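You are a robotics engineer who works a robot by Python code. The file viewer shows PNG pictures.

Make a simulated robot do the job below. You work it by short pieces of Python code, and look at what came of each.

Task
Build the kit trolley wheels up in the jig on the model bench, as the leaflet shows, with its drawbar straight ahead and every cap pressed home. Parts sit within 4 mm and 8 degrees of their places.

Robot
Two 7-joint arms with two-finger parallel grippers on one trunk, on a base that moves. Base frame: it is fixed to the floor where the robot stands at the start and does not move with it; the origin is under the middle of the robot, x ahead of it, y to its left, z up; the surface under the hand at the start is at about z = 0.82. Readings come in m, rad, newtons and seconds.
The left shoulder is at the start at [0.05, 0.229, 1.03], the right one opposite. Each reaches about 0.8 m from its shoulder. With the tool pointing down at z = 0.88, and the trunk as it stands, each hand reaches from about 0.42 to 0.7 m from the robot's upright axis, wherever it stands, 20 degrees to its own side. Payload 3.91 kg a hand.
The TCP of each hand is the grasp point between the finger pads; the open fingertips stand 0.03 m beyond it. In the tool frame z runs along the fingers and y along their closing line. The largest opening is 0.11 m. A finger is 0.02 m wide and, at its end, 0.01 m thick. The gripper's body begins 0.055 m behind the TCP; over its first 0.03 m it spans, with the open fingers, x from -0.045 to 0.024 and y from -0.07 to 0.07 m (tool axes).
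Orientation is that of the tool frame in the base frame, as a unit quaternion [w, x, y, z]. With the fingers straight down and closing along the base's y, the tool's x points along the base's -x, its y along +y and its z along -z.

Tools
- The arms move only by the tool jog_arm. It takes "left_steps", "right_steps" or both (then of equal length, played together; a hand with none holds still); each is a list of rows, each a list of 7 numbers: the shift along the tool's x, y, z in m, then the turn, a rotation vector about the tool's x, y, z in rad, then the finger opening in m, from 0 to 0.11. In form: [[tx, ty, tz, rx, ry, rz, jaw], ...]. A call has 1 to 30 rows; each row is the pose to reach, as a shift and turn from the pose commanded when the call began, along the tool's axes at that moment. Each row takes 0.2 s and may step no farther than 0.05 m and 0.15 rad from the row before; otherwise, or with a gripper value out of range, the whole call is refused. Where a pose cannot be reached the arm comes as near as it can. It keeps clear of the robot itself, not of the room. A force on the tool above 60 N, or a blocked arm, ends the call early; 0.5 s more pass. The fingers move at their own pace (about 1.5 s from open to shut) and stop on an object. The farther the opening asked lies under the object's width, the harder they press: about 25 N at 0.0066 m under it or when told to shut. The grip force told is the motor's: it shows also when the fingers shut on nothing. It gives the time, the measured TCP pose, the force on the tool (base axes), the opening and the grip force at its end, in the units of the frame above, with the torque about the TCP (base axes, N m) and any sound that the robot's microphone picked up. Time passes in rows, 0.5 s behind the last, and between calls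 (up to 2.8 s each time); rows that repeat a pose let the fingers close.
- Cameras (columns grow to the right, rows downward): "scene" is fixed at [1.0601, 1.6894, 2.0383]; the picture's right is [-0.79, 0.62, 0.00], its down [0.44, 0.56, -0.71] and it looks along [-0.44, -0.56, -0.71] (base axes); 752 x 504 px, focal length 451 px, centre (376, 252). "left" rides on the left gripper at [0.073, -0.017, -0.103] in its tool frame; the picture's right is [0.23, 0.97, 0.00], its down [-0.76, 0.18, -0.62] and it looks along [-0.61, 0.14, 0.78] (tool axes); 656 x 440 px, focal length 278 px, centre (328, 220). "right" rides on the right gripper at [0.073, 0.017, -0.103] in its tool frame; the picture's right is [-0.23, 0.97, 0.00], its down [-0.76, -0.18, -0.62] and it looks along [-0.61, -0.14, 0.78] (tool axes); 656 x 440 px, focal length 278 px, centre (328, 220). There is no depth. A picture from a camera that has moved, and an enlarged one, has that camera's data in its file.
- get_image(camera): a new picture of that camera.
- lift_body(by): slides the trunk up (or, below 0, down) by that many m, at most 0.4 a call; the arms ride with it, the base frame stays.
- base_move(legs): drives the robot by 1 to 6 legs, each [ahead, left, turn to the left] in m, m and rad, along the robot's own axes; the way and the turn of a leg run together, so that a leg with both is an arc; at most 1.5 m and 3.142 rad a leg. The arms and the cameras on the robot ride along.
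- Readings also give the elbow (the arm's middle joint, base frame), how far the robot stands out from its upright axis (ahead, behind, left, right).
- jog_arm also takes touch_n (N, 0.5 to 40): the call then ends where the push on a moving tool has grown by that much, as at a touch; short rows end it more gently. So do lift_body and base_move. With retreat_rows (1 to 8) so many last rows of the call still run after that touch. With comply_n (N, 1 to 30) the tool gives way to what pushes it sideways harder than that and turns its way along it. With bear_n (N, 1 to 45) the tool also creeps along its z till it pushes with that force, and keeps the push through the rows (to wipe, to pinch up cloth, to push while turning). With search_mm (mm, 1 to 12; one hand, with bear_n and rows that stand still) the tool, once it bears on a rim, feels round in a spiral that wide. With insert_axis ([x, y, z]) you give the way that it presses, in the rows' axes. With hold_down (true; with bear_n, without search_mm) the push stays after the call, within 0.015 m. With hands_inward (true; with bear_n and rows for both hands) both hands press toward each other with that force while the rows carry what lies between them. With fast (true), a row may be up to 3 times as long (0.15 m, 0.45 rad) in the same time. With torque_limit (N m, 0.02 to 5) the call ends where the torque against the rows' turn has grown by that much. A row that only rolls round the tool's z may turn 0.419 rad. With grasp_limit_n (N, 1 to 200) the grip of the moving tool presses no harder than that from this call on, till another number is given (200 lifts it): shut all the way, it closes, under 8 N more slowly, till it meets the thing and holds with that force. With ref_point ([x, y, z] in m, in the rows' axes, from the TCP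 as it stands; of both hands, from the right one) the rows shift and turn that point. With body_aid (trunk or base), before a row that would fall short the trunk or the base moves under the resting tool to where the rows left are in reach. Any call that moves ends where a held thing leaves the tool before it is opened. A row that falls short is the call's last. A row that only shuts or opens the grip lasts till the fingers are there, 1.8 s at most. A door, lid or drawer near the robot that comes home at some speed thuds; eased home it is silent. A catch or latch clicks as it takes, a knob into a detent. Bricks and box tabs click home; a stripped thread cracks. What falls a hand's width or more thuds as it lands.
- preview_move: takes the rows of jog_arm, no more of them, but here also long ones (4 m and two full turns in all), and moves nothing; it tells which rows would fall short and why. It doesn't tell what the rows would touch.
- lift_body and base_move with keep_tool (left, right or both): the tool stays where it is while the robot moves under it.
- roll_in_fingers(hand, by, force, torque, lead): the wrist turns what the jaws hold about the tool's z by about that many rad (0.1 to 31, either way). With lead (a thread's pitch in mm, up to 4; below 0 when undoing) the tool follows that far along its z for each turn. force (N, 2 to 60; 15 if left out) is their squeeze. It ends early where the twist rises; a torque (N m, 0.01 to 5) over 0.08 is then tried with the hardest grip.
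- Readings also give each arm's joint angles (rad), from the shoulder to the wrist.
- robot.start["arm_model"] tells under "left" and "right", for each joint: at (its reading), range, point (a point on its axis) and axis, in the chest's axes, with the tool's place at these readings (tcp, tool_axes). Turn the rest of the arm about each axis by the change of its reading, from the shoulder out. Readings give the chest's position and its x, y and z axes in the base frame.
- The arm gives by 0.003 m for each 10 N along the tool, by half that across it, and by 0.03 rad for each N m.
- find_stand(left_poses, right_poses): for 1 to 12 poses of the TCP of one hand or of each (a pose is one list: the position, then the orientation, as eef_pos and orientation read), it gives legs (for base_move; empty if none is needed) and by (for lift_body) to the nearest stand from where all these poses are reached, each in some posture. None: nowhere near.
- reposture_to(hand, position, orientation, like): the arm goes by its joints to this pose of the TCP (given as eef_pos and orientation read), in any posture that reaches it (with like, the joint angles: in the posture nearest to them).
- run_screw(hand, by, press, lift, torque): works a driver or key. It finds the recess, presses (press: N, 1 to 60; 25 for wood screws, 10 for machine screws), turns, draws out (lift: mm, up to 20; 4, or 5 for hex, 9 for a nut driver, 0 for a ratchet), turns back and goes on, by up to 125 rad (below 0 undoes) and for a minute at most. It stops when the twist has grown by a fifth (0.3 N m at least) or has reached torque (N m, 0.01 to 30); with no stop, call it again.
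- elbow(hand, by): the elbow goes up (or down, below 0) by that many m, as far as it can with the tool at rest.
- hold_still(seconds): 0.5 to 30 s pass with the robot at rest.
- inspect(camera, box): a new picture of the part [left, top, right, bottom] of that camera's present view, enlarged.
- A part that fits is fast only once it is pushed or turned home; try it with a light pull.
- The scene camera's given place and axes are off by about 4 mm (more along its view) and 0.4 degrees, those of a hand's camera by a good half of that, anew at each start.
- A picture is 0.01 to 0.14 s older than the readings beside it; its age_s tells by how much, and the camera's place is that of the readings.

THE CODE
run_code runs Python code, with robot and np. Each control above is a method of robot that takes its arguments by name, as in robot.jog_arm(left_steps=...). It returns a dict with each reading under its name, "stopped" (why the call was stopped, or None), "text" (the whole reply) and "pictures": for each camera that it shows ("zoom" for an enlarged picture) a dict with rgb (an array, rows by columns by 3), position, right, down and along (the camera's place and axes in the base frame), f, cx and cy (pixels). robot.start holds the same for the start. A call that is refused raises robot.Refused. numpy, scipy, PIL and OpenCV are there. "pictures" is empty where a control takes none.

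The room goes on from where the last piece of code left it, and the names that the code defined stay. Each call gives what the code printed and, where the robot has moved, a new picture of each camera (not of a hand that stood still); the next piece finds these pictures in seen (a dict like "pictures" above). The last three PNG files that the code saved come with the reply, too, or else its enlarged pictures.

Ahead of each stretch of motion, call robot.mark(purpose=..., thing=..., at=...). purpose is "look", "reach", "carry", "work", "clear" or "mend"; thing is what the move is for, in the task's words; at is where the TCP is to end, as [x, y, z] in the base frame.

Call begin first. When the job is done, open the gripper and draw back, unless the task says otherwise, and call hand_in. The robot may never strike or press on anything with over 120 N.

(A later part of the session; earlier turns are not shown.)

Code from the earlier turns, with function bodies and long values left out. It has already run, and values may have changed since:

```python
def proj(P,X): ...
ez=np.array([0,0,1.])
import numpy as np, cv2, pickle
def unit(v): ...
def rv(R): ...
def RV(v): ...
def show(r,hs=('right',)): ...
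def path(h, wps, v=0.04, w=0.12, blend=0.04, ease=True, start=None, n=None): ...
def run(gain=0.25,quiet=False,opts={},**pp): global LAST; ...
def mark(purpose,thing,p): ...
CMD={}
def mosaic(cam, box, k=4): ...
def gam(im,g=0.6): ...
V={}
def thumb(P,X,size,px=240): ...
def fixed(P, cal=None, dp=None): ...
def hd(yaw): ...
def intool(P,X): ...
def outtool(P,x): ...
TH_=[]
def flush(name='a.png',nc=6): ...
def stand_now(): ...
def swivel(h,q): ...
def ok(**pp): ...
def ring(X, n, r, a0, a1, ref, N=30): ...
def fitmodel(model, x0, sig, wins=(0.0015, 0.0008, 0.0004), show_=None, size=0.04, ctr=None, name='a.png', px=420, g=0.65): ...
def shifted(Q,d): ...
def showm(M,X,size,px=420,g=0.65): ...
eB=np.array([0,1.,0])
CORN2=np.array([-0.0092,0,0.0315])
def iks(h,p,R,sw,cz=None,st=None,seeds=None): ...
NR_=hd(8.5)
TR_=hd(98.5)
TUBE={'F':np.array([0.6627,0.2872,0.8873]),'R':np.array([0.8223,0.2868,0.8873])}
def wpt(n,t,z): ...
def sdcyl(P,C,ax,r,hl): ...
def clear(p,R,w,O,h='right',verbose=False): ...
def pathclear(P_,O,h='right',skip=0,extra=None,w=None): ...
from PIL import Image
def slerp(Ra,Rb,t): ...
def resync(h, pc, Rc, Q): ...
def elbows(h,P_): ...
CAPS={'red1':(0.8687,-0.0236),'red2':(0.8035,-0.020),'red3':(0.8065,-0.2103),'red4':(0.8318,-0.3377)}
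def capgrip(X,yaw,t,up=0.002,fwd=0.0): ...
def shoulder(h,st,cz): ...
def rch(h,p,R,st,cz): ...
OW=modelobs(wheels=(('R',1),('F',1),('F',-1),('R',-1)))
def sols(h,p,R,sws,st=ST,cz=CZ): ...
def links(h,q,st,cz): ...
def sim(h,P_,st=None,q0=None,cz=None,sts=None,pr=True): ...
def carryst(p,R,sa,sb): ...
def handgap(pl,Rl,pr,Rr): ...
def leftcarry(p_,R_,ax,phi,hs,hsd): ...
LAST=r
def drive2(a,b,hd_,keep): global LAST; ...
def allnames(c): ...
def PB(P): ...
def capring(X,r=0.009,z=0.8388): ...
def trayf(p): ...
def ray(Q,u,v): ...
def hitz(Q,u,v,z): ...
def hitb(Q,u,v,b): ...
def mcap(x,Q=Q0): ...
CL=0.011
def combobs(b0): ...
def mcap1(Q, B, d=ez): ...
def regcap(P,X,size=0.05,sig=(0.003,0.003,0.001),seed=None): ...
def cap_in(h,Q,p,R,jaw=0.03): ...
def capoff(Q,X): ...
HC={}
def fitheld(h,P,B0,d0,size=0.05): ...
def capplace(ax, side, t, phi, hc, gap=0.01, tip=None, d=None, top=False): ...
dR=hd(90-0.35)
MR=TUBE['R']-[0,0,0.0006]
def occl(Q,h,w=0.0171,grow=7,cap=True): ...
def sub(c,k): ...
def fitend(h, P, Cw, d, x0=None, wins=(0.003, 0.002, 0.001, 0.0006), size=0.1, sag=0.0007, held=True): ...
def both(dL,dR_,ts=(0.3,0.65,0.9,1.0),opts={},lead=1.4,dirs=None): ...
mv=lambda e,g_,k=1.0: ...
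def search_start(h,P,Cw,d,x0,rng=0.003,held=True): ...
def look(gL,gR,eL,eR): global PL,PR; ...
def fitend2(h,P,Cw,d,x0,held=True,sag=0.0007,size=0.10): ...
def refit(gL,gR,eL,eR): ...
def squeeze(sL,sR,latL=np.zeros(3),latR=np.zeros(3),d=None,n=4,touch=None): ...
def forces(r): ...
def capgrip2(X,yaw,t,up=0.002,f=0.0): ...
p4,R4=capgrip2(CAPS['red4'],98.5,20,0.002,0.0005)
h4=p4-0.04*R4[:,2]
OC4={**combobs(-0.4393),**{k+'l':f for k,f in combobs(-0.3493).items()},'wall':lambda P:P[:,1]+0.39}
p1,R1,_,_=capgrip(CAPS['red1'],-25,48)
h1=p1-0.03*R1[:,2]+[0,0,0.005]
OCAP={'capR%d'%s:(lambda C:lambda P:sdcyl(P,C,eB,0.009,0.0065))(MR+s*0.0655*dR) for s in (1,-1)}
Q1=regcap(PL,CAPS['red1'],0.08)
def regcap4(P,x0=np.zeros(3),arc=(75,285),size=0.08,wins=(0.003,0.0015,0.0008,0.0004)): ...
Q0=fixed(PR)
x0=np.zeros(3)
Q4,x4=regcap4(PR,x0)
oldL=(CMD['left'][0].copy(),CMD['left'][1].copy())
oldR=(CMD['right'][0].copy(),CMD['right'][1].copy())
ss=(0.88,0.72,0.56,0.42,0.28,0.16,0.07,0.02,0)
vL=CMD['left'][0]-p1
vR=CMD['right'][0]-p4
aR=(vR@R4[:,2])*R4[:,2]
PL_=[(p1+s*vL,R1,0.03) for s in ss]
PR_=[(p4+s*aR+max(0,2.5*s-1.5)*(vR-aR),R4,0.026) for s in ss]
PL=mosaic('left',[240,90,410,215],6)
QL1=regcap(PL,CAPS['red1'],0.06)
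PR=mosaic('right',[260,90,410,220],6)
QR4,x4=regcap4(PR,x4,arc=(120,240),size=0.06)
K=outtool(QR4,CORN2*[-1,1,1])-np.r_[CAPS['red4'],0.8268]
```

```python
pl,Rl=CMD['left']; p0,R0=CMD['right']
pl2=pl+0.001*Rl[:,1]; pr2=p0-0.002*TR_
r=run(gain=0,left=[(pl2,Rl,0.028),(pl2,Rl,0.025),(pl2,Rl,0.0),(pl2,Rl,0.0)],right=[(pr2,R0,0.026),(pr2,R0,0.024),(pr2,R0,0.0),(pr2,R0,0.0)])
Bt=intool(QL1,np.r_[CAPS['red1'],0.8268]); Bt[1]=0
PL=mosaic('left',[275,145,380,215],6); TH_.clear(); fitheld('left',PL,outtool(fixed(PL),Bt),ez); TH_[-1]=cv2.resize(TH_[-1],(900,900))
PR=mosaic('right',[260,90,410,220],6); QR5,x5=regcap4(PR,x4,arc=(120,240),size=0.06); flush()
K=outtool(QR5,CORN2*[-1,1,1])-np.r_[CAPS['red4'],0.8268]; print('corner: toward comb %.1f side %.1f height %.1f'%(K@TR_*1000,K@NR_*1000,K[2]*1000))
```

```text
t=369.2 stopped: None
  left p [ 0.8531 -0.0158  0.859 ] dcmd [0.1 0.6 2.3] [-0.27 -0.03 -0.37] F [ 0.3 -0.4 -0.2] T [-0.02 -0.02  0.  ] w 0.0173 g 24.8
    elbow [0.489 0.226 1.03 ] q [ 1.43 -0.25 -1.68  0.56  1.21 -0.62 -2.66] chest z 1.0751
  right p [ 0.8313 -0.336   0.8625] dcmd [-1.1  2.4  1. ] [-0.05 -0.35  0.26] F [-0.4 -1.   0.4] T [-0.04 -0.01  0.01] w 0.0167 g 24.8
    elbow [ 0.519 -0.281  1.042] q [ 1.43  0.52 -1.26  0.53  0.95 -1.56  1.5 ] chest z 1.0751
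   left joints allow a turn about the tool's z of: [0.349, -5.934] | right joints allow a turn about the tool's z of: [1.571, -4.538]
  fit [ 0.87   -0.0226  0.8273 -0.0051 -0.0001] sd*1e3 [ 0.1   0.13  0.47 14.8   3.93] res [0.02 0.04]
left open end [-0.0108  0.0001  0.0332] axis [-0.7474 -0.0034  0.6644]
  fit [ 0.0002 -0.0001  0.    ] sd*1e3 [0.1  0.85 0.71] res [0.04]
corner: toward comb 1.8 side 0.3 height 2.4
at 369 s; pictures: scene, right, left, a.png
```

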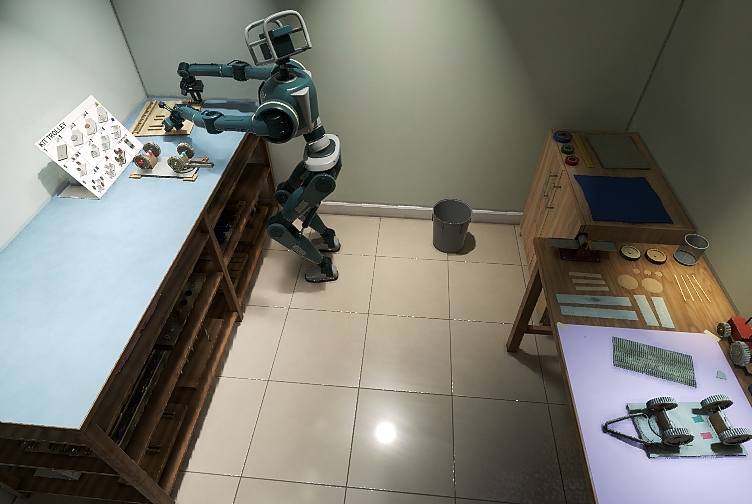

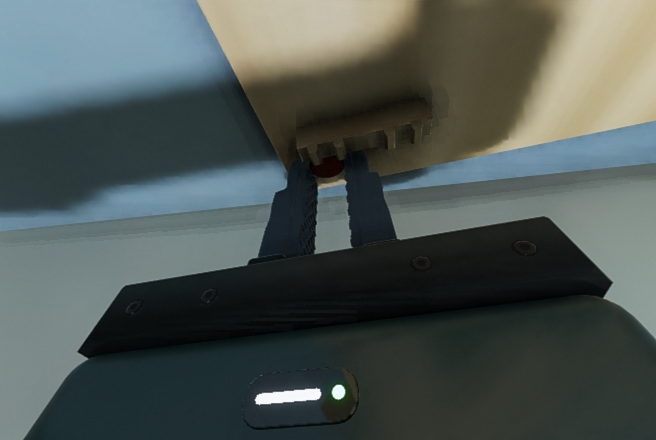

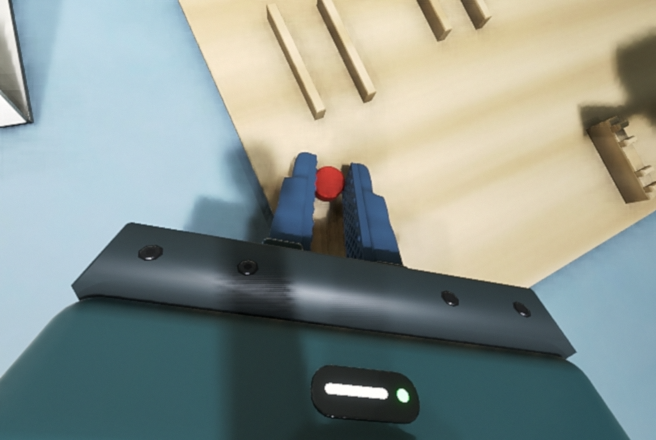

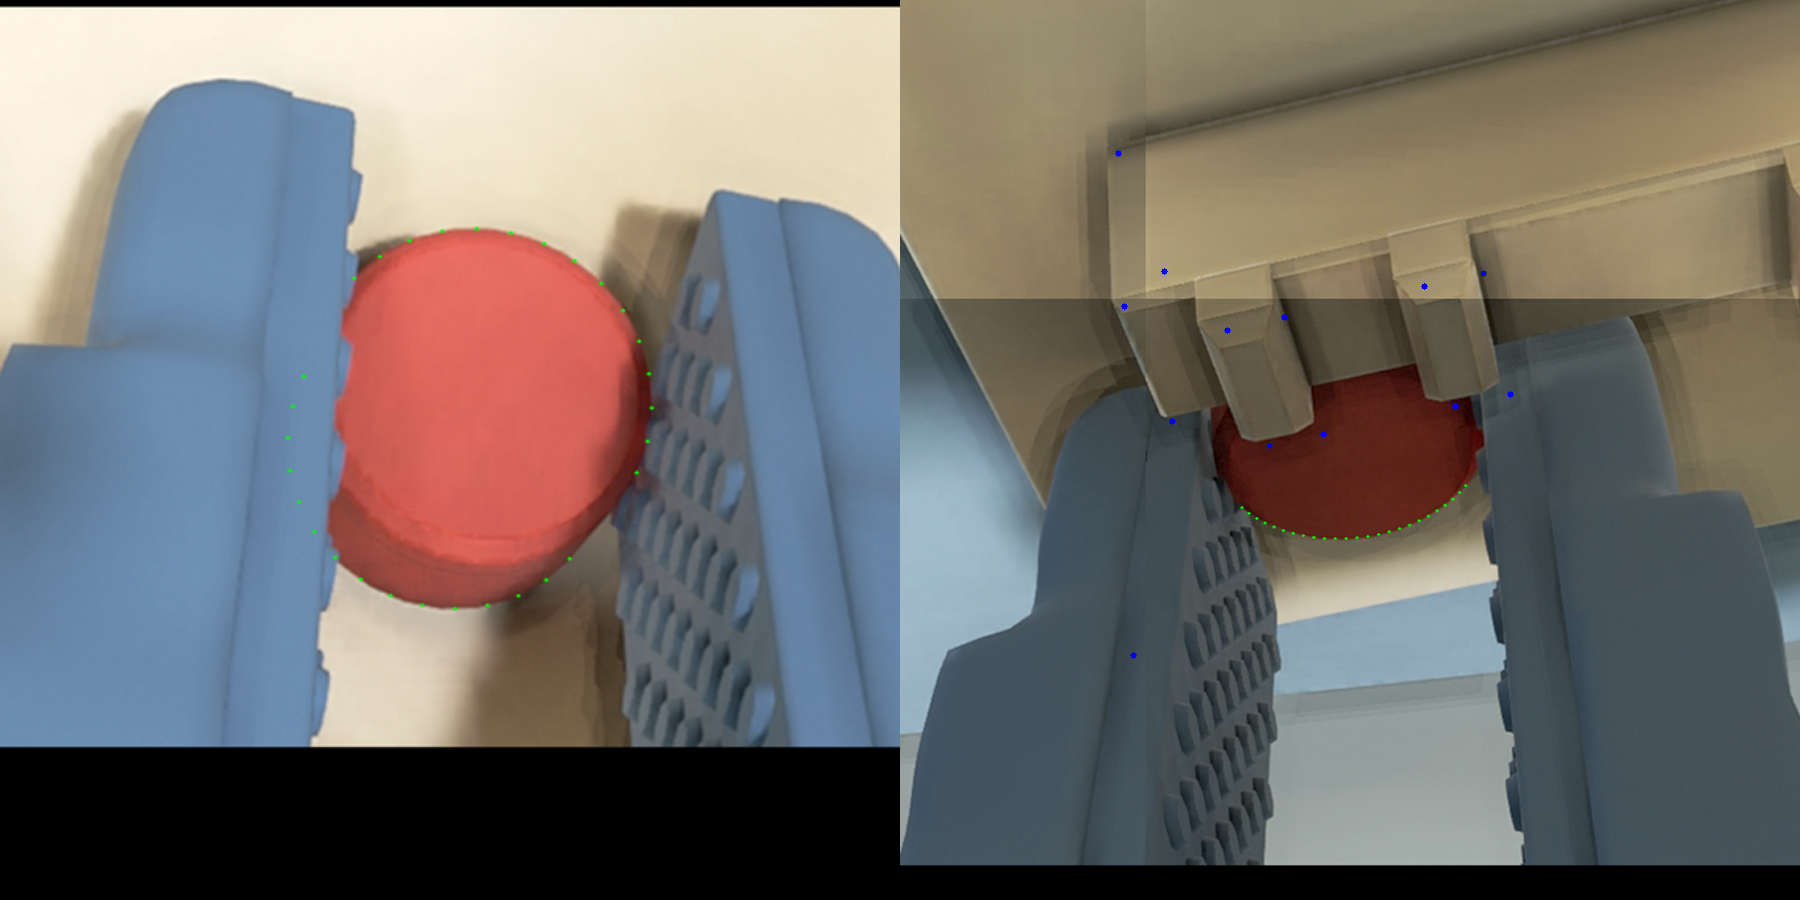

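```python
Bt=intool(QR5,np.r_[CAPS['red4'],0.8268]); Bt[1]=0; HC['right']=(Bt,-QR5['tcp'][1].T@ez); print(HC['right'])
resync('left',*oldL,Q1); resync('right',*oldR,Q4)
dF=hd(90-1.6); MF=TUBE['F']+[-0.0003,0,-0.0006]; tL=MF+0.0671*dF; tR=MF-0.0689*dF
pfL,RfL=capplace('F',1,48,30,HC['left'],0.012,tL,-dF); pfR,RfR=capplace('F',-1,20,15,HC['right'],0.012,tR,dF,top=True)
p_,R_=CMD['left']; p0,R0=CMD['right']
n=24
PL_=path('left',[(p_+[-0.005,0.005,0.05],R_,0.0),(np.array([0.75,0.16,0.995]),slerp(R_,RfL,0.3),0.0),(np.array([0.655,0.36,0.99]),slerp(R_,RfL,0.85),0.0),(pfL+[-0.008,0.03,0.015],RfL,0.0),(pfL,RfL,0.0)],n=n)
st_=p0-0.0015*TR_+[0,0,0.022]
PR_=[(p0-0.0008*TR_+[0,0,0.002],R0,0.0),(p0-0.0015*TR_+[0,0,0.010],R0,0.0),(st_,R0,0.0)]
PR_+=path('right',[(p0+[-0.003,0.03,0.055],R0,0.0),(np.array([0.79,-0.05,0.93]),slerp(R0,RfR,0.55),0.0),(pfR+[0.01,-0.04,0.006],RfR,0.0),(pfR,RfR,0.0)],start=(st_,R0,0.0),n=n-3)
sim('left',PL_); sim('right',PR_); OO={**OW,**OCAP}
pathclear(PL_,OO,'left',w=0.018,skip=1); pathclear(PR_,{**OO,**OC4},w=0.018,skip=2)
print([round(float(handgap(a[0],a[1],b[0],b[1])),2) for a,b in zip(PL_,PR_)], elbows('right',PR_)[:,1].min())
print(ok(left=PL_,right=PR_), [max(np.linalg.norm(b[0]-a[0]) for a,b in zip(P,P[1:])).round(3) for P in (PL_,PR_)], [max(np.linalg.norm(rv(b[1]@a[1].T)) for a,b in zip(P,P[1:])).round(3) for P in (PL_,PR_)])
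Image.fromarray(PL['rgb'][:10,:10]).save('pl.png')
```

```text
(array([0.00836103, 0.        , 0.03435482]), array([ 0.34323884, -0.00546979,  0.93923223]))
  sim left 24 rows; mg 0.19 err 0.0000 dq 0.17 sw -89 [ 1.32  1.19 -1.39  1.55  2.22 -0.98 -1.8 ] el [0.29 0.58 1.04] axis dist [(0.135, 0, 'wheelF-1'), (0.156, 0, 'axleF'), (0.17, 0, 'tubeF')]
  sim right 24 rows; mg 0.26 err 0.0000 dq 0.09 sw -40 [ 0.72  0.3  -0.77  1.63  1.4  -0.88  2.2 ] el [ 0.45 -0.22  0.86] axis dist [(0.043, 23, 'bench'), (0.11, 7, 'side wall'), (0.23, 23, 'axleF')]
  clear [(8.7, 23, 'f-', 'axleF'), (10.0, 23, 'f+', 'axleF'), (19.6, 19, 'f-', 'wheelF1'), (21.7, 23, 'f+', 'wheelF1'), (33.8, 23, 'f-', 'plate'), (36.2, 1, 'f-', 'tray')]
  clear [(10.1, 23, 'f+', 'axleF'), (12.5, 23, 'f-', 'axleF'), (13.2, 2, 'f+', 'peg1'), (13.9, 2, 'f-', 'peg0'), (15.9, 2, 'f+', 'body'), (15.9, 2, 'f-', 'body')]
[0.13, 0.13, 0.15, 0.17, 0.19, 0.2, 0.21, 0.22, 0.23, 0.24, 0.24, 0.24, 0.25, 0.25, 0.26, 0.27, 0.26, 0.25, 0.25, 0.24, 0.23, 0.21, 0.18, 0.16] -0.2904546394514714
True [np.float64(0.035), np.float64(0.03)] [np.float64(0.105), np.float64(0.096)]
at 369 s; pictures: scene, pl.png
```

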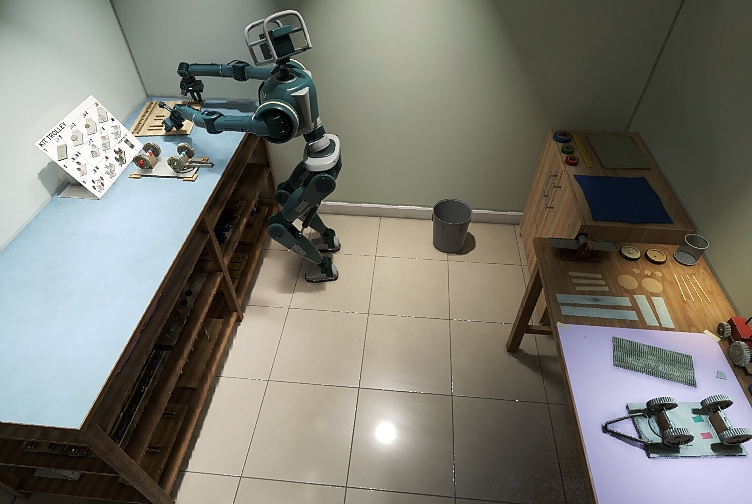

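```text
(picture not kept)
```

```python
def rpath(phi,via,t,n=24):
    pfR,RfR=capplace('F',-1,20,phi,HC['right'],0.012,tR,dF,top=True)
    P=[(p0-0.0008*TR_+[0,0,0.002],R0,0.0),(p0-0.0015*TR_+[0,0,0.010],R0,0.0),(st_,R0,0.0)]
    return P+path('right',[(p0+[-0.003,0.03,0.055],R0,0.0),(np.array(via),slerp(R0,RfR,t),0.0),(pfR+[0.01,-0.04,0.006],RfR,0.0),(pfR,RfR,0.0)],start=(st_,R0,0.0),n=n-3),pfR,RfR
for phi in (0,-15):
    for via,t in (([0.79,-0.05,0.93],0.55),([0.70,0.05,0.93],0.35),([0.70,0.08,0.93],0.15),([0.82,0.1,0.93],0.9),([0.70,0.0,0.98],0.5)):
        P,_,_=rpath(phi,via,t); E=elbows('right',P); print(phi,via,t,'min b %.3f'%E[:,1].min(),'end',E[-1].round(2))
Image.fromarray(PL['rgb'][:10,:10]).save('pl.png')
```

```text
0 [0.79, -0.05, 0.93] 0.55 min b -0.283 end [ 0.45 -0.21  0.86]
0 [0.7, 0.05, 0.93] 0.35 min b -0.293 end [ 0.45 -0.21  0.85]
0 [0.7, 0.08, 0.93] 0.15 min b -0.288 end [ 0.44 -0.19  0.85]
0 [0.82, 0.1, 0.93] 0.9 min b -0.283 end [ 0.45 -0.21  0.86]
0 [0.7, 0.0, 0.98] 0.5 min b -0.303 end [ 0.45 -0.21  0.86]
-15 [0.79, -0.05, 0.93] 0.55 min b -0.283 end [ 0.46 -0.2   0.86]
-15 [0.7, 0.05, 0.93] 0.35 min b -0.289 end [ 0.45 -0.19  0.86]
-15 [0.7, 0.08, 0.93] 0.15 min b -0.287 end [ 0.45 -0.18  0.85]
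-15 [0.82, 0.1, 0.93] 0.9 min b -0.283 end [ 0.46 -0.2   0.86]
-15 [0.7, 0.0, 0.98] 0.5 min b -0.294 end [ 0.46 -0.2   0.86]
at 369 s; pictures: pl.png
```

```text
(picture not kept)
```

```python
PR_,pfR,RfR=rpath(10,[0.79,-0.05,0.93],0.55)
E=elbows('right',PR_); print(E[:,2].round(2))
qq=np.array(LAST['right_joint angles'])
for k in (6,10,13):
    q=sim('right',PR_[:k],pr=False); el0=links('right',q,stand_now(),1.075)[1]
    for sw in (-105,-120,-135):
        q2,e,el,mg=iks('right',*PR_[k-1][:2],sw,seeds=[q]); print(k,'sw %.0f->%d'%(swivel('right',q),sw),'raise %.3f'%(el[2]-el0[2]),'el b %.3f'%el[1],end=''); sim('right',PR_[k:],q0=q2)
Image.fromarray(PL['rgb'][:10,:10]).save('pl.png')
```

```text
[1.04 1.05 1.05 1.05 1.06 1.06 1.06 1.05 1.05 1.04 1.03 1.02 1.02 1.   0.99 0.97 0.95 0.93 0.91 0.9  0.88 0.87 0.86 0.86]
6 sw -72->-105 raise 0.050 el b -0.286  sim right 18 rows; mg 0.48 err 0.0000 dq 0.11 sw -79 [ 1.2   0.52 -1.45  1.61  2.01 -0.41  2.13] el [ 0.51 -0.28  0.98] axis dist [(0.081, 11, 'side wall'), (0.135, 17, 'bench'), (0.23, 17, 'axleF')]
6 sw -72->-120 raise 0.071 el b -0.277  sim right 18 rows; mg 0.43 err 0.0000 dq 0.11 sw -89 [ 1.34  0.52 -1.64  1.61  2.32 -0.31  1.93] el [ 0.52 -0.28  1.01] axis dist [(0.081, 12, 'side wall'), (0.135, 17, 'bench'), (0.23, 17, 'axleF')]
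6 sw -72->-135 raise 0.089 el b -0.263  sim right 18 rows; mg 0.15 err 0.0000 dq 0.10 sw -96 [ 1.43  0.51 -1.76  1.61  2.61 -0.26  1.71] el [ 0.52 -0.27  1.03] axis dist [(0.088, 12, 'side wall'), (0.135, 17, 'bench'), (0.23, 17, 'axleF')]
10 sw -63->-105 raise 0.084 el b -0.294  sim right 14 rows; mg 0.63 err 0.0000 dq 0.11 sw -86 [ 1.29  0.52 -1.57  1.61  2.19 -0.34  2.02] el [ 0.52 -0.28  1.  ] axis dist [(0.08, 7, 'side wall'), (0.135, 13, 'bench'), (0.23, 13, 'axleF')]
10 sw -63->-120 raise 0.113 el b -0.282  sim right 14 rows; mg 0.35 err 0.0000 dq 0.11 sw -93 [ 1.4   0.51 -1.72  1.61  2.5  -0.27  1.79] el [ 0.52 -0.27  1.03] axis dist [(0.085, 8, 'side wall'), (0.135, 13, 'bench'), (0.23, 13, 'axleF')]
10 sw -63->-135 raise 0.137 el b -0.263  sim right 14 rows; mg 0.07 err 0.0000 dq 0.10 sw -99 [ 1.48  0.5  -1.82  1.61  2.8  -0.24  1.55] el [ 0.53 -0.27  1.04] axis dist [(0.094, 9, 'side wall'), (0.135, 13, 'bench'), (0.23, 13, 'axleF')]
13 sw -57->-105 raise 0.110 el b -0.294  sim right 11 rows; mg 0.53 err 0.0000 dq 0.11 sw -89 [ 1.34  0.52 -1.64  1.61  2.32 -0.31  1.93] el [ 0.52 -0.28  1.01] axis dist [(0.081, 5, 'side wall'), (0.135, 10, 'bench'), (0.23, 10, 'axleF')]
13 sw -57->-120 raise 0.142 el b -0.281  sim right 11 rows; mg 0.23 err 0.0000 dq 0.10 sw -96 [ 1.44  0.51 -1.77  1.61  2.63 -0.25  1.69] el [ 0.52 -0.27  1.03] axis dist [(0.089, 5, 'side wall'), (0.135, 10, 'bench'), (0.23, 10, 'axleF')]
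13 sw -57->-135 raise 0.170 el b -0.259  sim right 11 rows; mg 0.02 err 0.0000 dq 0.11 sw -100 [ 1.49  0.5  -1.84  1.61  2.84 -0.24  1.52] el [ 0.53 -0.27  1.05] axis dist [(0.097, 6, 'side wall'), (0.135, 10, 'bench'), (0.23, 10, 'axleF')]
at 369 s; pictures: pl.png
```

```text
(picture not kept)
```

```python
pv=p0+[-0.003,0.02,0.05]
PR1=[(p0-0.0008*TR_+[0,0,0.002],R0,0.0),(p0-0.0015*TR_+[0,0,0.010],R0,0.0),(st_,R0,0.0),(p0+[-0.001,0.004,0.038],R0,0.0),(pv,R0,0.0)]
q=sim('right',PR1); q2,e,el,mg=iks('right',pv,R0,-105,seeds=[q]); print(el,links('right',q,stand_now(),1.075)[1])
def rpath2(via,t,n=20): return path('right',[(np.array(via),slerp(R0,RfR,t),0.0),(pfR+[0.015,-0.035,0.005],RfR,0.0),(pfR,RfR,0.0)],start=(pv,R0,0.0),n=n)
for via,t in (([0.79,-0.05,0.93],0.55),([0.80,0.05,0.93],0.55),([0.79,0.09,0.93],0.65),([0.77,0.06,0.93],0.45),([0.82,0.10,0.925],0.8)):
    P=rpath2(via,t); print(via,t,end=''); sim('right',P,q0=q2); pathclear(P,{**OO,**OC4},w=0.018)
Image.fromarray(PL['rgb'][:10,:10]).save('pl.png')
```

```text
sim right 5 rows; mg 0.32 err 0.0000 dq 0.06 sw -74 [ 1.5   0.55 -1.25  0.65  0.96 -1.68  1.55] el [ 0.52 -0.28  1.06] axis dist [(0.115, 4, 'side wall'), (0.223, 0, 'bench'), (0.358, 4, 'leaflet')]
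[ 0.52066857 -0.28486054  1.10383163] [ 0.5219405  -0.28450861  1.06156367]
[0.79, -0.05, 0.93] 0.55  sim right 20 rows; mg 0.47 err 0.0000 dq 0.10 sw -78 [ 1.18  0.51 -1.42  1.61  1.97 -0.43  2.15] el [ 0.51 -0.28  0.97] axis dist [(0.084, 13, 'side wall'), (0.135, 19, 'bench'), (0.23, 19, 'axleF')]
  clear [(10.1, 19, 'f+', 'axleF'), (12.5, 19, 'f-', 'axleF'), (23.5, 19, 'f-', 'wheelF-1'), (24.4, 19, 'f+', 'wheelF-1'), (28.5, 19, 'body', 'tray'), (34.1, 19, 'f-', 'plate')]
[0.8, 0.05, 0.93] 0.55  sim right 20 rows; mg 0.47 err 0.0000 dq 0.13 sw -75 [ 1.14  0.51 -1.37  1.61  1.92 -0.46  2.18] el [ 0.5  -0.27  0.96] axis dist [(0.107, 16, 'side wall'), (0.135, 19, 'bench'), (0.223, 7, 'leaflet')]
  clear [(10.1, 19, 'f+', 'axleF'), (12.5, 19, 'f-', 'axleF'), (23.5, 19, 'f-', 'wheelF-1'), (24.4, 19, 'f+', 'wheelF-1'), (28.5, 19, 'body', 'tray'), (34.1, 19, 'f-', 'plate')]
[0.79, 0.09, 0.93] 0.65  sim right 20 rows; mg 0.47 err 0.0000 dq 0.13 sw -75 [ 1.14  0.51 -1.37  1.61  1.92 -0.46  2.18] el [ 0.5  -0.27  0.96] axis dist [(0.111, 16, 'side wall'), (0.135, 19, 'bench'), (0.228, 7, 'leaflet')]
  clear [(10.1, 19, 'f+', 'axleF'), (12.5, 19, 'f-', 'axleF'), (23.5, 19, 'f-', 'wheelF-1'), (24.4, 19, 'f+', 'wheelF-1'), (28.5, 19, 'body', 'tray'), (34.1, 19, 'f-', 'plate')]
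[0.77, 0.06, 0.93] 0.45  sim right 20 rows; mg 0.46 err 0.0000 dq 0.11 sw -74 [ 1.13  0.5  -1.35  1.61  1.89 -0.48  2.19] el [ 0.5  -0.27  0.96] axis dist [(0.106, 16, 'side wall'), (0.135, 19, 'bench'), (0.23, 19, 'axleF')]
  clear [(10.1, 19, 'f+', 'axleF'), (12.5, 19, 'f-', 'axleF'), (23.5, 19, 'f-', 'wheelF-1'), (24.4, 19, 'f+', 'wheelF-1'), (28.5, 19, 'body', 'tray'), (34.1, 19, 'f-', 'plate')]
[0.82, 0.1, 0.925] 0.8  sim right 20 rows; mg 0.48 err 0.0000 dq 0.19 sw -77 [ 1.17  0.51 -1.4   1.61  1.95 -0.44  2.16] el [ 0.51 -0.28  0.97] axis dist [(0.112, 17, 'side wall'), (0.135, 19, 'bench'), (0.198, 11, 'leaflet')]
  clear [(10.1, 19, 'f+', 'axleF'), (12.5, 19, 'f-', 'axleF'), (23.5, 19, 'f-', 'wheelF-1'), (24.4, 19, 'f+', 'wheelF-1'), (28.5, 19, 'body', 'tray'), (34.1, 19, 'f-', 'plate')]
at 369 s; pictures: pl.png
```

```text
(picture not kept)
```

```python
mark('carry','red caps',pfR)
pvL=p_+[-0.008,0.008,0.05]
PL1=[(p_+(pvL-p_)*s,R_,0.0) for s in (0.04,0.2,0.45,0.76,1.0)]
r=run(gain=0,left=PL1,right=PR1)
r=robot.elbow(hand='right',by=0.05); LAST=r; show(r,('right',))
PR_=rpath2([0.80,0.06,0.93],0.55,n=21)
PL_=path('left',[(np.array([0.76,0.15,0.995]),slerp(R_,RfL,0.3),0.0),(np.array([0.655,0.37,0.995]),slerp(R_,RfL,0.85),0.0),(pfL+[-0.008,0.035,0.017],RfL,0.0),(pfL,RfL,0.0)],n=21)
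sim('left',PL_); sim('right',PR_); E=elbows('right',PR_)
c1=pathclear(PL_[:-2],OO,'left',w=0.018); c2=pathclear(PR_[:-2],{**OO,**OC4},w=0.018)
gp=min(float(handgap(a[0],a[1],b[0],b[1])) for a,b in zip(PL_,PR_)); print(gp,E[:,1].min(),E[:,2].min())
assert E[:,1].min()>-0.31 and E[:,2].min()>0.94 and min(c1,c2)>12 and gp>0.08 and ok(left=PL_,right=PR_)
r=run(gain=0,left=PL_,right=PR_)
PL=mosaic('left',[230,90,430,260],5); PR=mosaic('right',[230,60,430,230],5)
Image.fromarray(np.hstack([gam(PL['rgb'],0.7),gam(PR['rgb'],0.7)])).save('c.png')
```

```text
t=370.7 stopped: None
  left p [ 0.8461 -0.009   0.9087] dcmd [ 0.4 -0.3  1.2] [-0.46  0.43 -0.22] F [ 0.6  0.1 -0.1] T [ 0.02 -0.02  0.01] w 0.0173 g 24.7
    elbow [0.498 0.254 1.062] q [ 1.53 -0.15 -1.66  0.76  1.18 -0.73 -2.57] chest z 1.0751
  right p [ 0.8294 -0.3153  0.9136] dcmd [-0.7  1.7  0.3] [-0.02 -0.15 -0.05] F [ 0.7 -0.4  0.4] T [0.   0.01 0.01] w 0.0167 g 25.6
    elbow [ 0.519 -0.28   1.058] q [ 1.49  0.54 -1.24  0.64  0.94 -1.68  1.54] chest z 1.0751
   left joints allow a turn about the tool's z of: [0.349, -5.934] | right joints allow a turn about the tool's z of: [1.571, -4.538]
t=372.5 stopped: None
  right p [ 0.8299 -0.3156  0.9134] dcmd [-0.2  1.4  0.1] [-0.09 -0.01 -0.07] F [-1.1  0.   0.3] T [ 0.02 -0.01 -0.04] w 0.0167 g 25.5
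    elbow [ 0.522 -0.285  1.098] q [ 1.57  0.55 -1.61  0.63  1.25 -1.55  1.6 ] chest z 1.1027
  sim left 21 rows; mg 0.31 err 0.0000 dq 0.16 sw -86 [ 1.15  1.16 -1.25  1.53  2.16 -0.98 -1.82] el [0.29 0.58 1.05] axis dist [(0.152, 1, 'wheelF-1'), (0.179, 0, 'axleF'), (0.187, 1, 'tubeF')]
  sim right 21 rows; mg 0.43 err 0.0000 dq 0.12 sw -60 [ 0.9   0.43 -1.1   1.57  1.7  -0.63  2.17] el [ 0.48 -0.26  0.93] axis dist [(0.11, 20, 'bench'), (0.112, 0, 'side wall'), (0.221, 7, 'leaflet')]
  clear [(27.9, 16, 'f-', 'wheelF1'), (30.8, 18, 'f-', 'axleF'), (33.5, 18, 'f+', 'axleF'), (35.2, 17, 'f+', 'wheelF1'), (45.7, 11, 'f-', 'wheelF-1'), (57.3, 0, 'f-', 'tray')]
  clear [(35.1, 18, 'body', 'tray'), (36.2, 18, 'f-', 'axleF'), (39.3, 0, 'f+', 'peg1'), (39.3, 0, 'f-', 'peg0'), (39.5, 2, 'f-', 'peg0l'), (40.3, 2, 'f+', 'peg1l')]
0.11582767333578024 -0.2881220237567899 0.9301469387685316
Traceback (most recent call last):
  File "code262", line 11, in <module>
    assert E[:,1].min()>-0.31 and E[:,2].min()>0.94 and min(c1,c2)>12 and gp>0.08 and ok(left=PL_,right=PR_)
           ^^^^^^^^^^^^^^^^^^^^^^^^^^^^^^^^^^^^^^^^^^^^^^^^^^^^^^^^^^^^^^^^^^^^^^^^^^^^^^^^^^^^^^^^^^^^^^^^^
AssertionError
at 372 s; pictures: scene, right, left
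```

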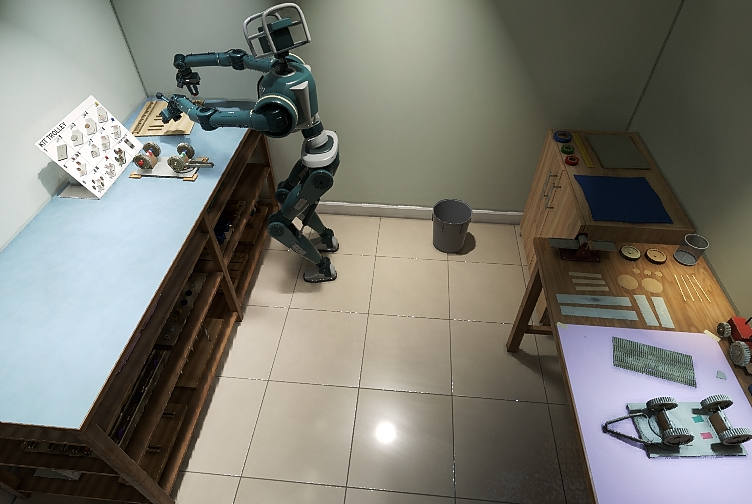

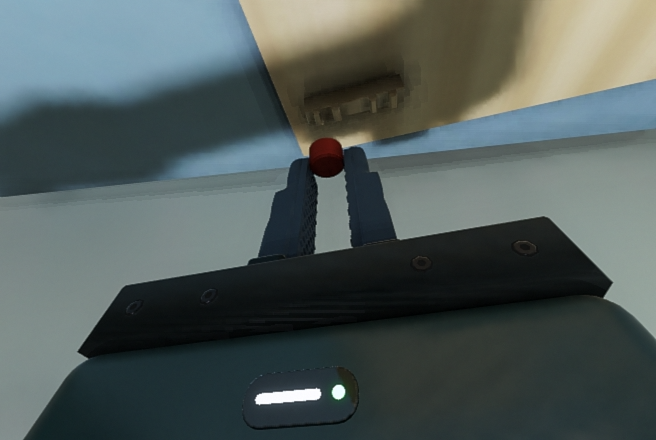

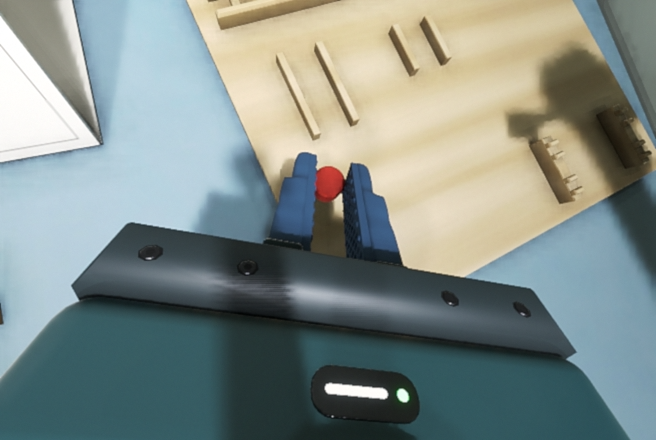

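```python
PRz=mosaic('right',[280,120,380,195],6); Q=fixed(PRz); TH_.clear()
B0=outtool(Q,HC['right'][0]); d0=-Q['tcp'][1]@HC['right'][1]; y=Q['tcp'][1][:,1]; k_=np.cross(y,d0)
def mcap2(Q,B,d):
    T=B+(CL-0.0003)*d; v=Q['position']-T; w=unit(v-(v@d)*d)
    return [(Q,ring(T,d,0.009,115,245,w,30),{}),(Q,ring(B,d,0.009,-80,80,w,30),{})]
f=lambda x:mcap2(Q,x[:3],unit(RV(x[3]*y+x[4]*k_)@d0))
x=fitmodel(f,np.r_[B0,0,0],[0.0008,0.0008,0.0008,0.02,0.004],wins=(0.0015,0.0008,0.0004)); showm(f(x),x[:3],0.04,700); flush()
print(HC['right']); HC['right']=(intool(Q,x[:3]),-Q['tcp'][1].T@unit(RV(x[3]*y+x[4]*k_)@d0)); print(HC['right'])
pfR,RfR=capplace('F',-1,20,10,HC['right'],0.012,tR,dF,top=True); PR_=rpath2([0.80,0.06,0.93],0.55,n=21); E=elbows('right',PR_)
assert E[:,1].min()>-0.31 and E[:,2].min()>0.92 and ok(left=PL_,right=PR_)
r=run(gain=0,left=PL_,right=PR_)
PL=mosaic('left',[230,90,430,260],5); PR=mosaic('right',[230,60,430,230],5)
Image.fromarray(np.hstack([gam(PL['rgb'],0.7),gam(PR['rgb'],0.7)])).save('c.png')
```

```text
fit [ 0.8284 -0.3172  0.8788 -0.0252 -0.0001] sd*1e3 [ 0.05  0.32  0.27 15.87  3.96] res [0.03 0.05]
(array([0.00836103, 0.        , 0.03435482]), array([ 0.34323884, -0.00546979,  0.93923223]))
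(array([ 0.00926005, -0.00010827,  0.03287117]), array([ 0.31942901, -0.00555647,  0.94759392]))
t=377.0 stopped: None
  left p [0.6582 0.3957 0.9015] dcmd [ 1.7 -0.3 -0.3] [-0.05  0.16 -0.07] F [-0.7 -0.5  0.1] T [-0.   -0.04  0.01] w 0.0173 g 25.1
    elbow [0.295 0.578 1.043] q [ 1.12  1.15 -1.21  1.52  2.14 -1.   -1.81] chest z 1.1017
  right p [0.6576 0.172  0.8869] dcmd [-1.2  0.3 -1.5] [ 0.21 -0.08 -0.15] F [-0.2 -1.3 -0.6] T [ 0.03 -0.02 -0.02] w 0.0167 g 24.9
    elbow [ 0.469 -0.254  0.921] q [ 0.87  0.42 -1.07  1.55  1.73 -0.63  2.11] chest z 1.1017
   left joints allow a turn about the tool's z of: [1.222, -5.236] | right joints allow a turn about the tool's z of: [1.571, -5.061]
at 377 s; pictures: scene, right, left, a.png, c.png
```

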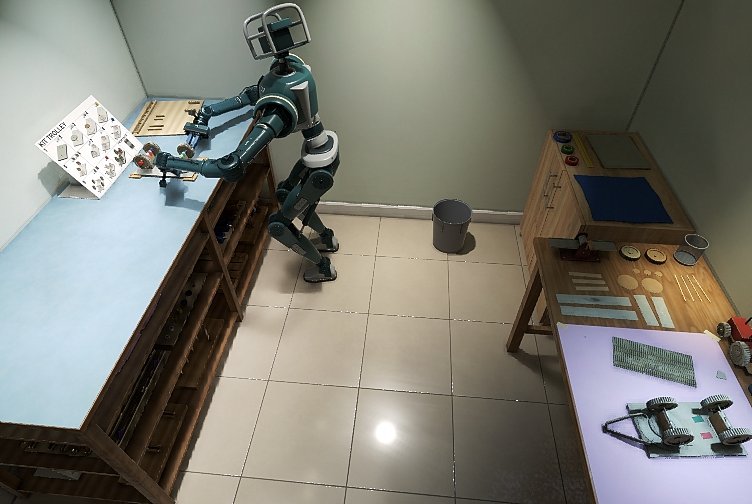

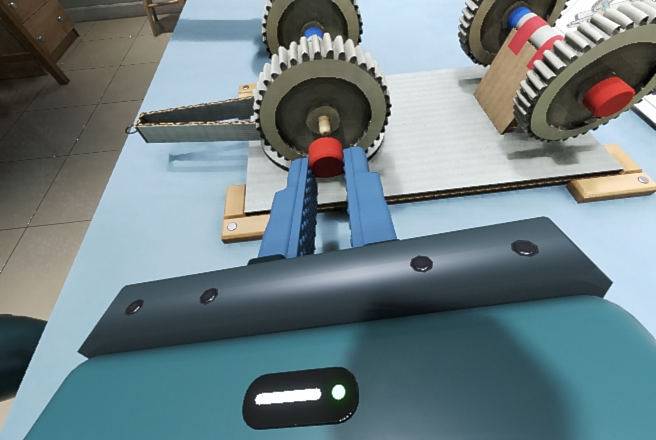

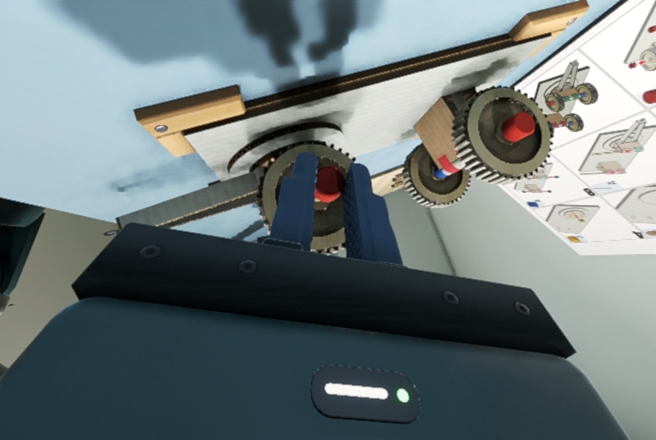

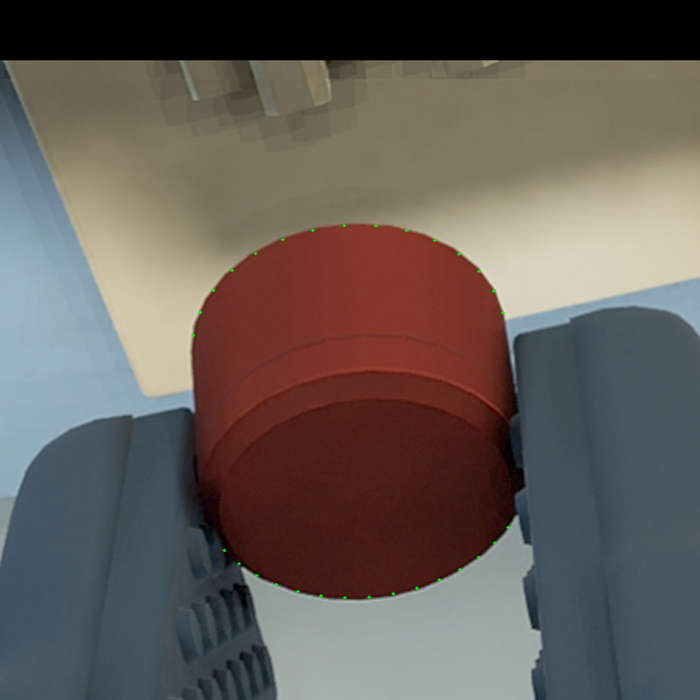

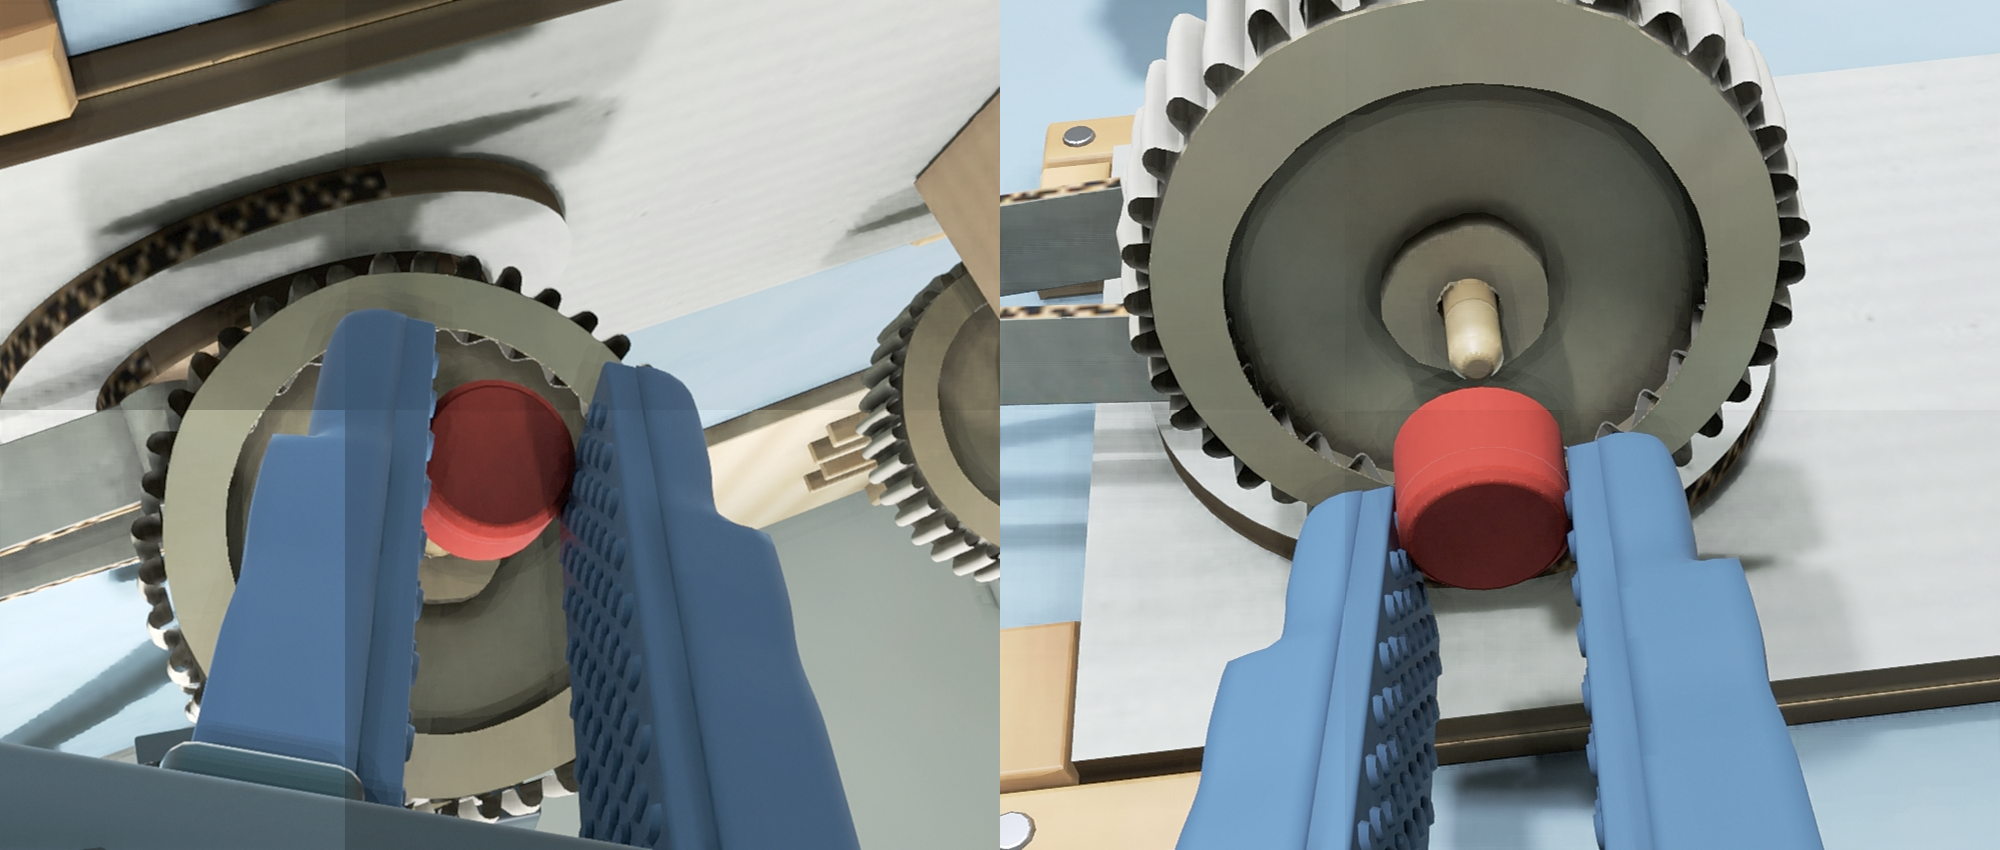

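```python
V['capF_l0'],V['capF_r0']=PL,PR
CwL=MF+0.0609*dF-[0,0,0.0007]; CwR=MF-0.0596*dF-[0,0,0.0007]
PR=mosaic('right',[230,50,430,220],5)
TH_.clear(); eL=fitend2('left',PL,CwL,-dF,np.zeros(5)); eR=fitend2('right',PR,CwR,dF,np.array([0,-0.002,0,0,0.]))
T=thumb(eR['Q'],CwR,0.10,900); tip=CwR+0.0007*ez-0.0093*dF
for c in (ring(tip,dF,0.0016,0,350,ez,12),ring(tip+0.008*dF,dF,0.003,-90,90,ez,10)):
    for u,v in proj(T,c[0]): cv2.circle(TH_[-1],(int(u),int(v)),1,(0,0,255),-1)
flush()
```

```text
left: open end to wheel face 21.9 mm, lateral a 2.06 z 0.22 shift [  0.8   2.1   1.1  -5.2 -10.3] n 261 mad RI 0.10 RO 0.13 mean RI 0.00 RO -0.00
  right: open end to wheel face 22.3 mm, lateral a -0.59 z -1.77 shift [  0.1  -2.8   1.3 -10.2  22. ] n 458 mad RI 0.14 RO 0.16 mean RI -0.01 RO 0.01
at 377 s; pictures: a.png
```

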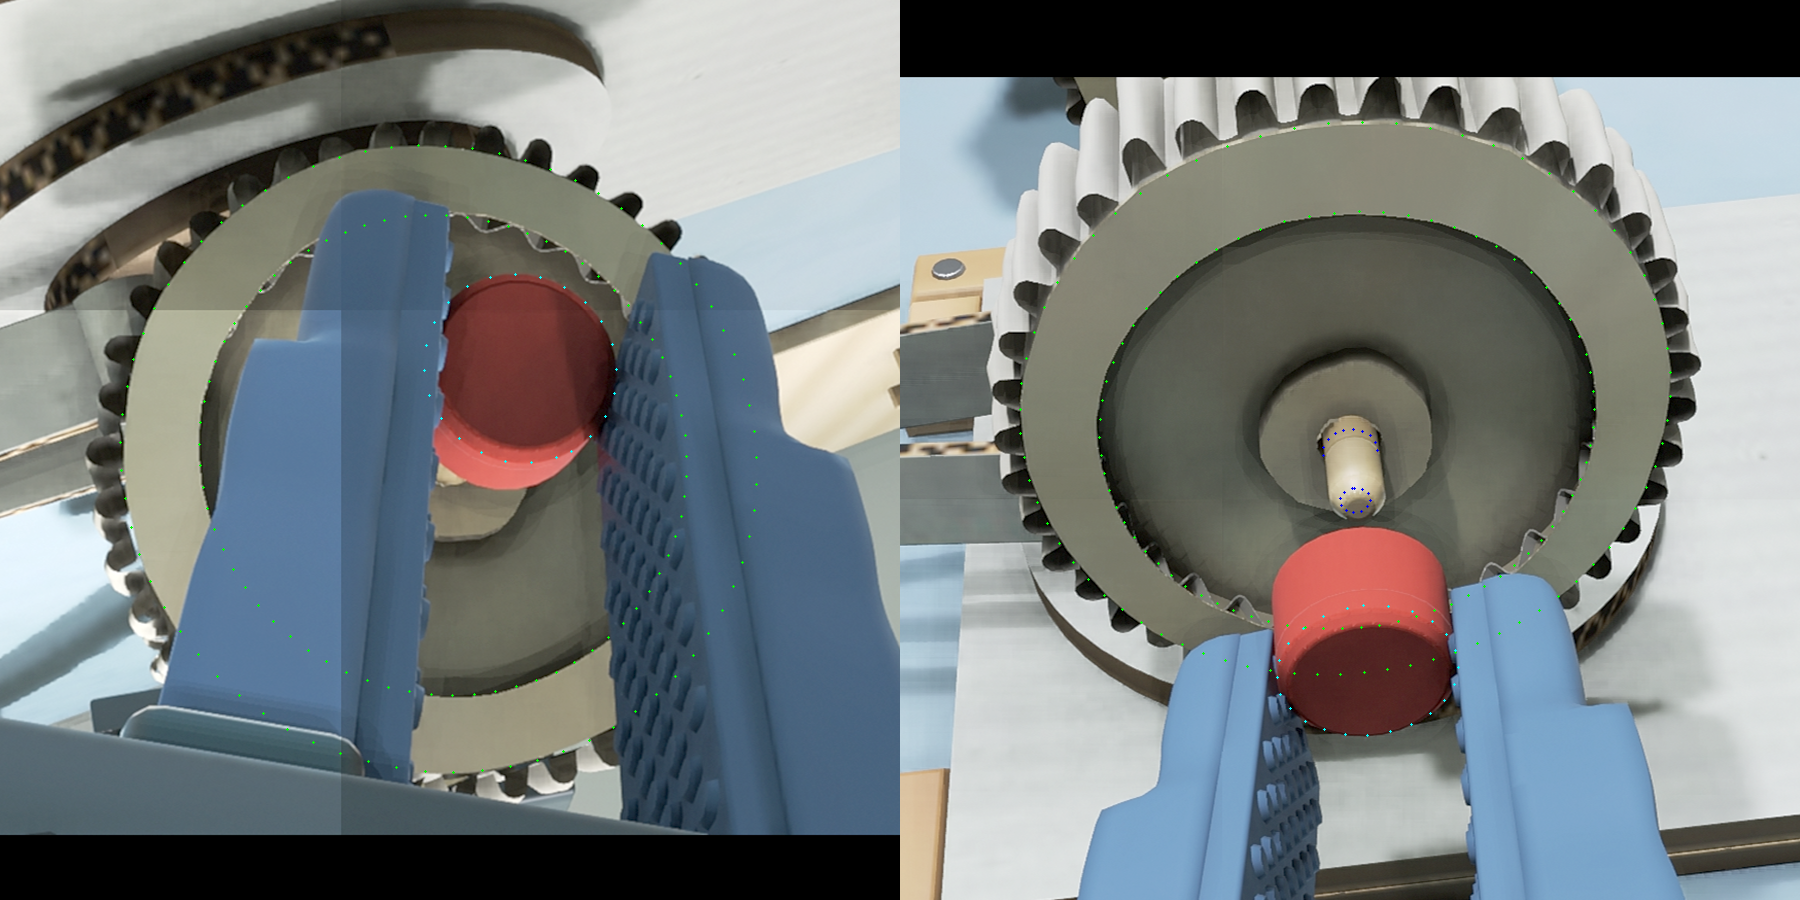

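```python
def look(gL,gR,eL,eR):
    global PL,PR
    PL=mosaic('left',[230,100,430,260],5); PR=mosaic('right',[225,55,435,235],5); return refit(gL,gR,eL,eR)
r=both(mv(eL,0.008,0.9),mv(eR,0.012,0.9))
eL,eR=look(0.008,0.012,eL,eR)
```

```text
t=378.1 stopped: None
  left p [0.655  0.3818 0.9028] dcmd [ 0.8 -0.4  1.2] [-0.09  0.03 -0.15] F [-0.8 -0.6  0.6] T [-0.03  0.    0.03] w 0.0173 g 24.3
    elbow [0.296 0.579 1.047] q [ 1.12  1.15 -1.21  1.56  2.12 -0.96 -1.76] chest z 1.1017
  right p [0.6587 0.1832 0.8904] dcmd [-0.9  1.2  0.4] [ 0.15 -0.07 -0.34] F [-0.9 -0.4  0.6] T [0.   0.03 0.02] w 0.0167 g 25.2
    elbow [ 0.473 -0.24   0.922] q [ 0.88  0.39 -1.08  1.53  1.71 -0.62  2.13] chest z 1.1017
   left joints allow a turn about the tool's z of: [1.222, -5.236] | right joints allow a turn about the tool's z of: [0.873, -5.061]
  left: open end to wheel face 6.8 mm, lateral a -0.54 z 0.54 shift [ -0.1   0.7  -1.9 -16.8   5.5] n 313 mad RI 0.14 RO 0.12 mean RI 0.05 RO -0.03
  right: open end to wheel face 12.2 mm, lateral a 0.47 z 1.36 shift [-0.1 -2.1  1.4 -6.3 12. ] n 431 mad RI 0.16 RO 0.18 mean RI 0.03 RO -0.01
at 378 s; pictures: scene, right, left, a.png
```

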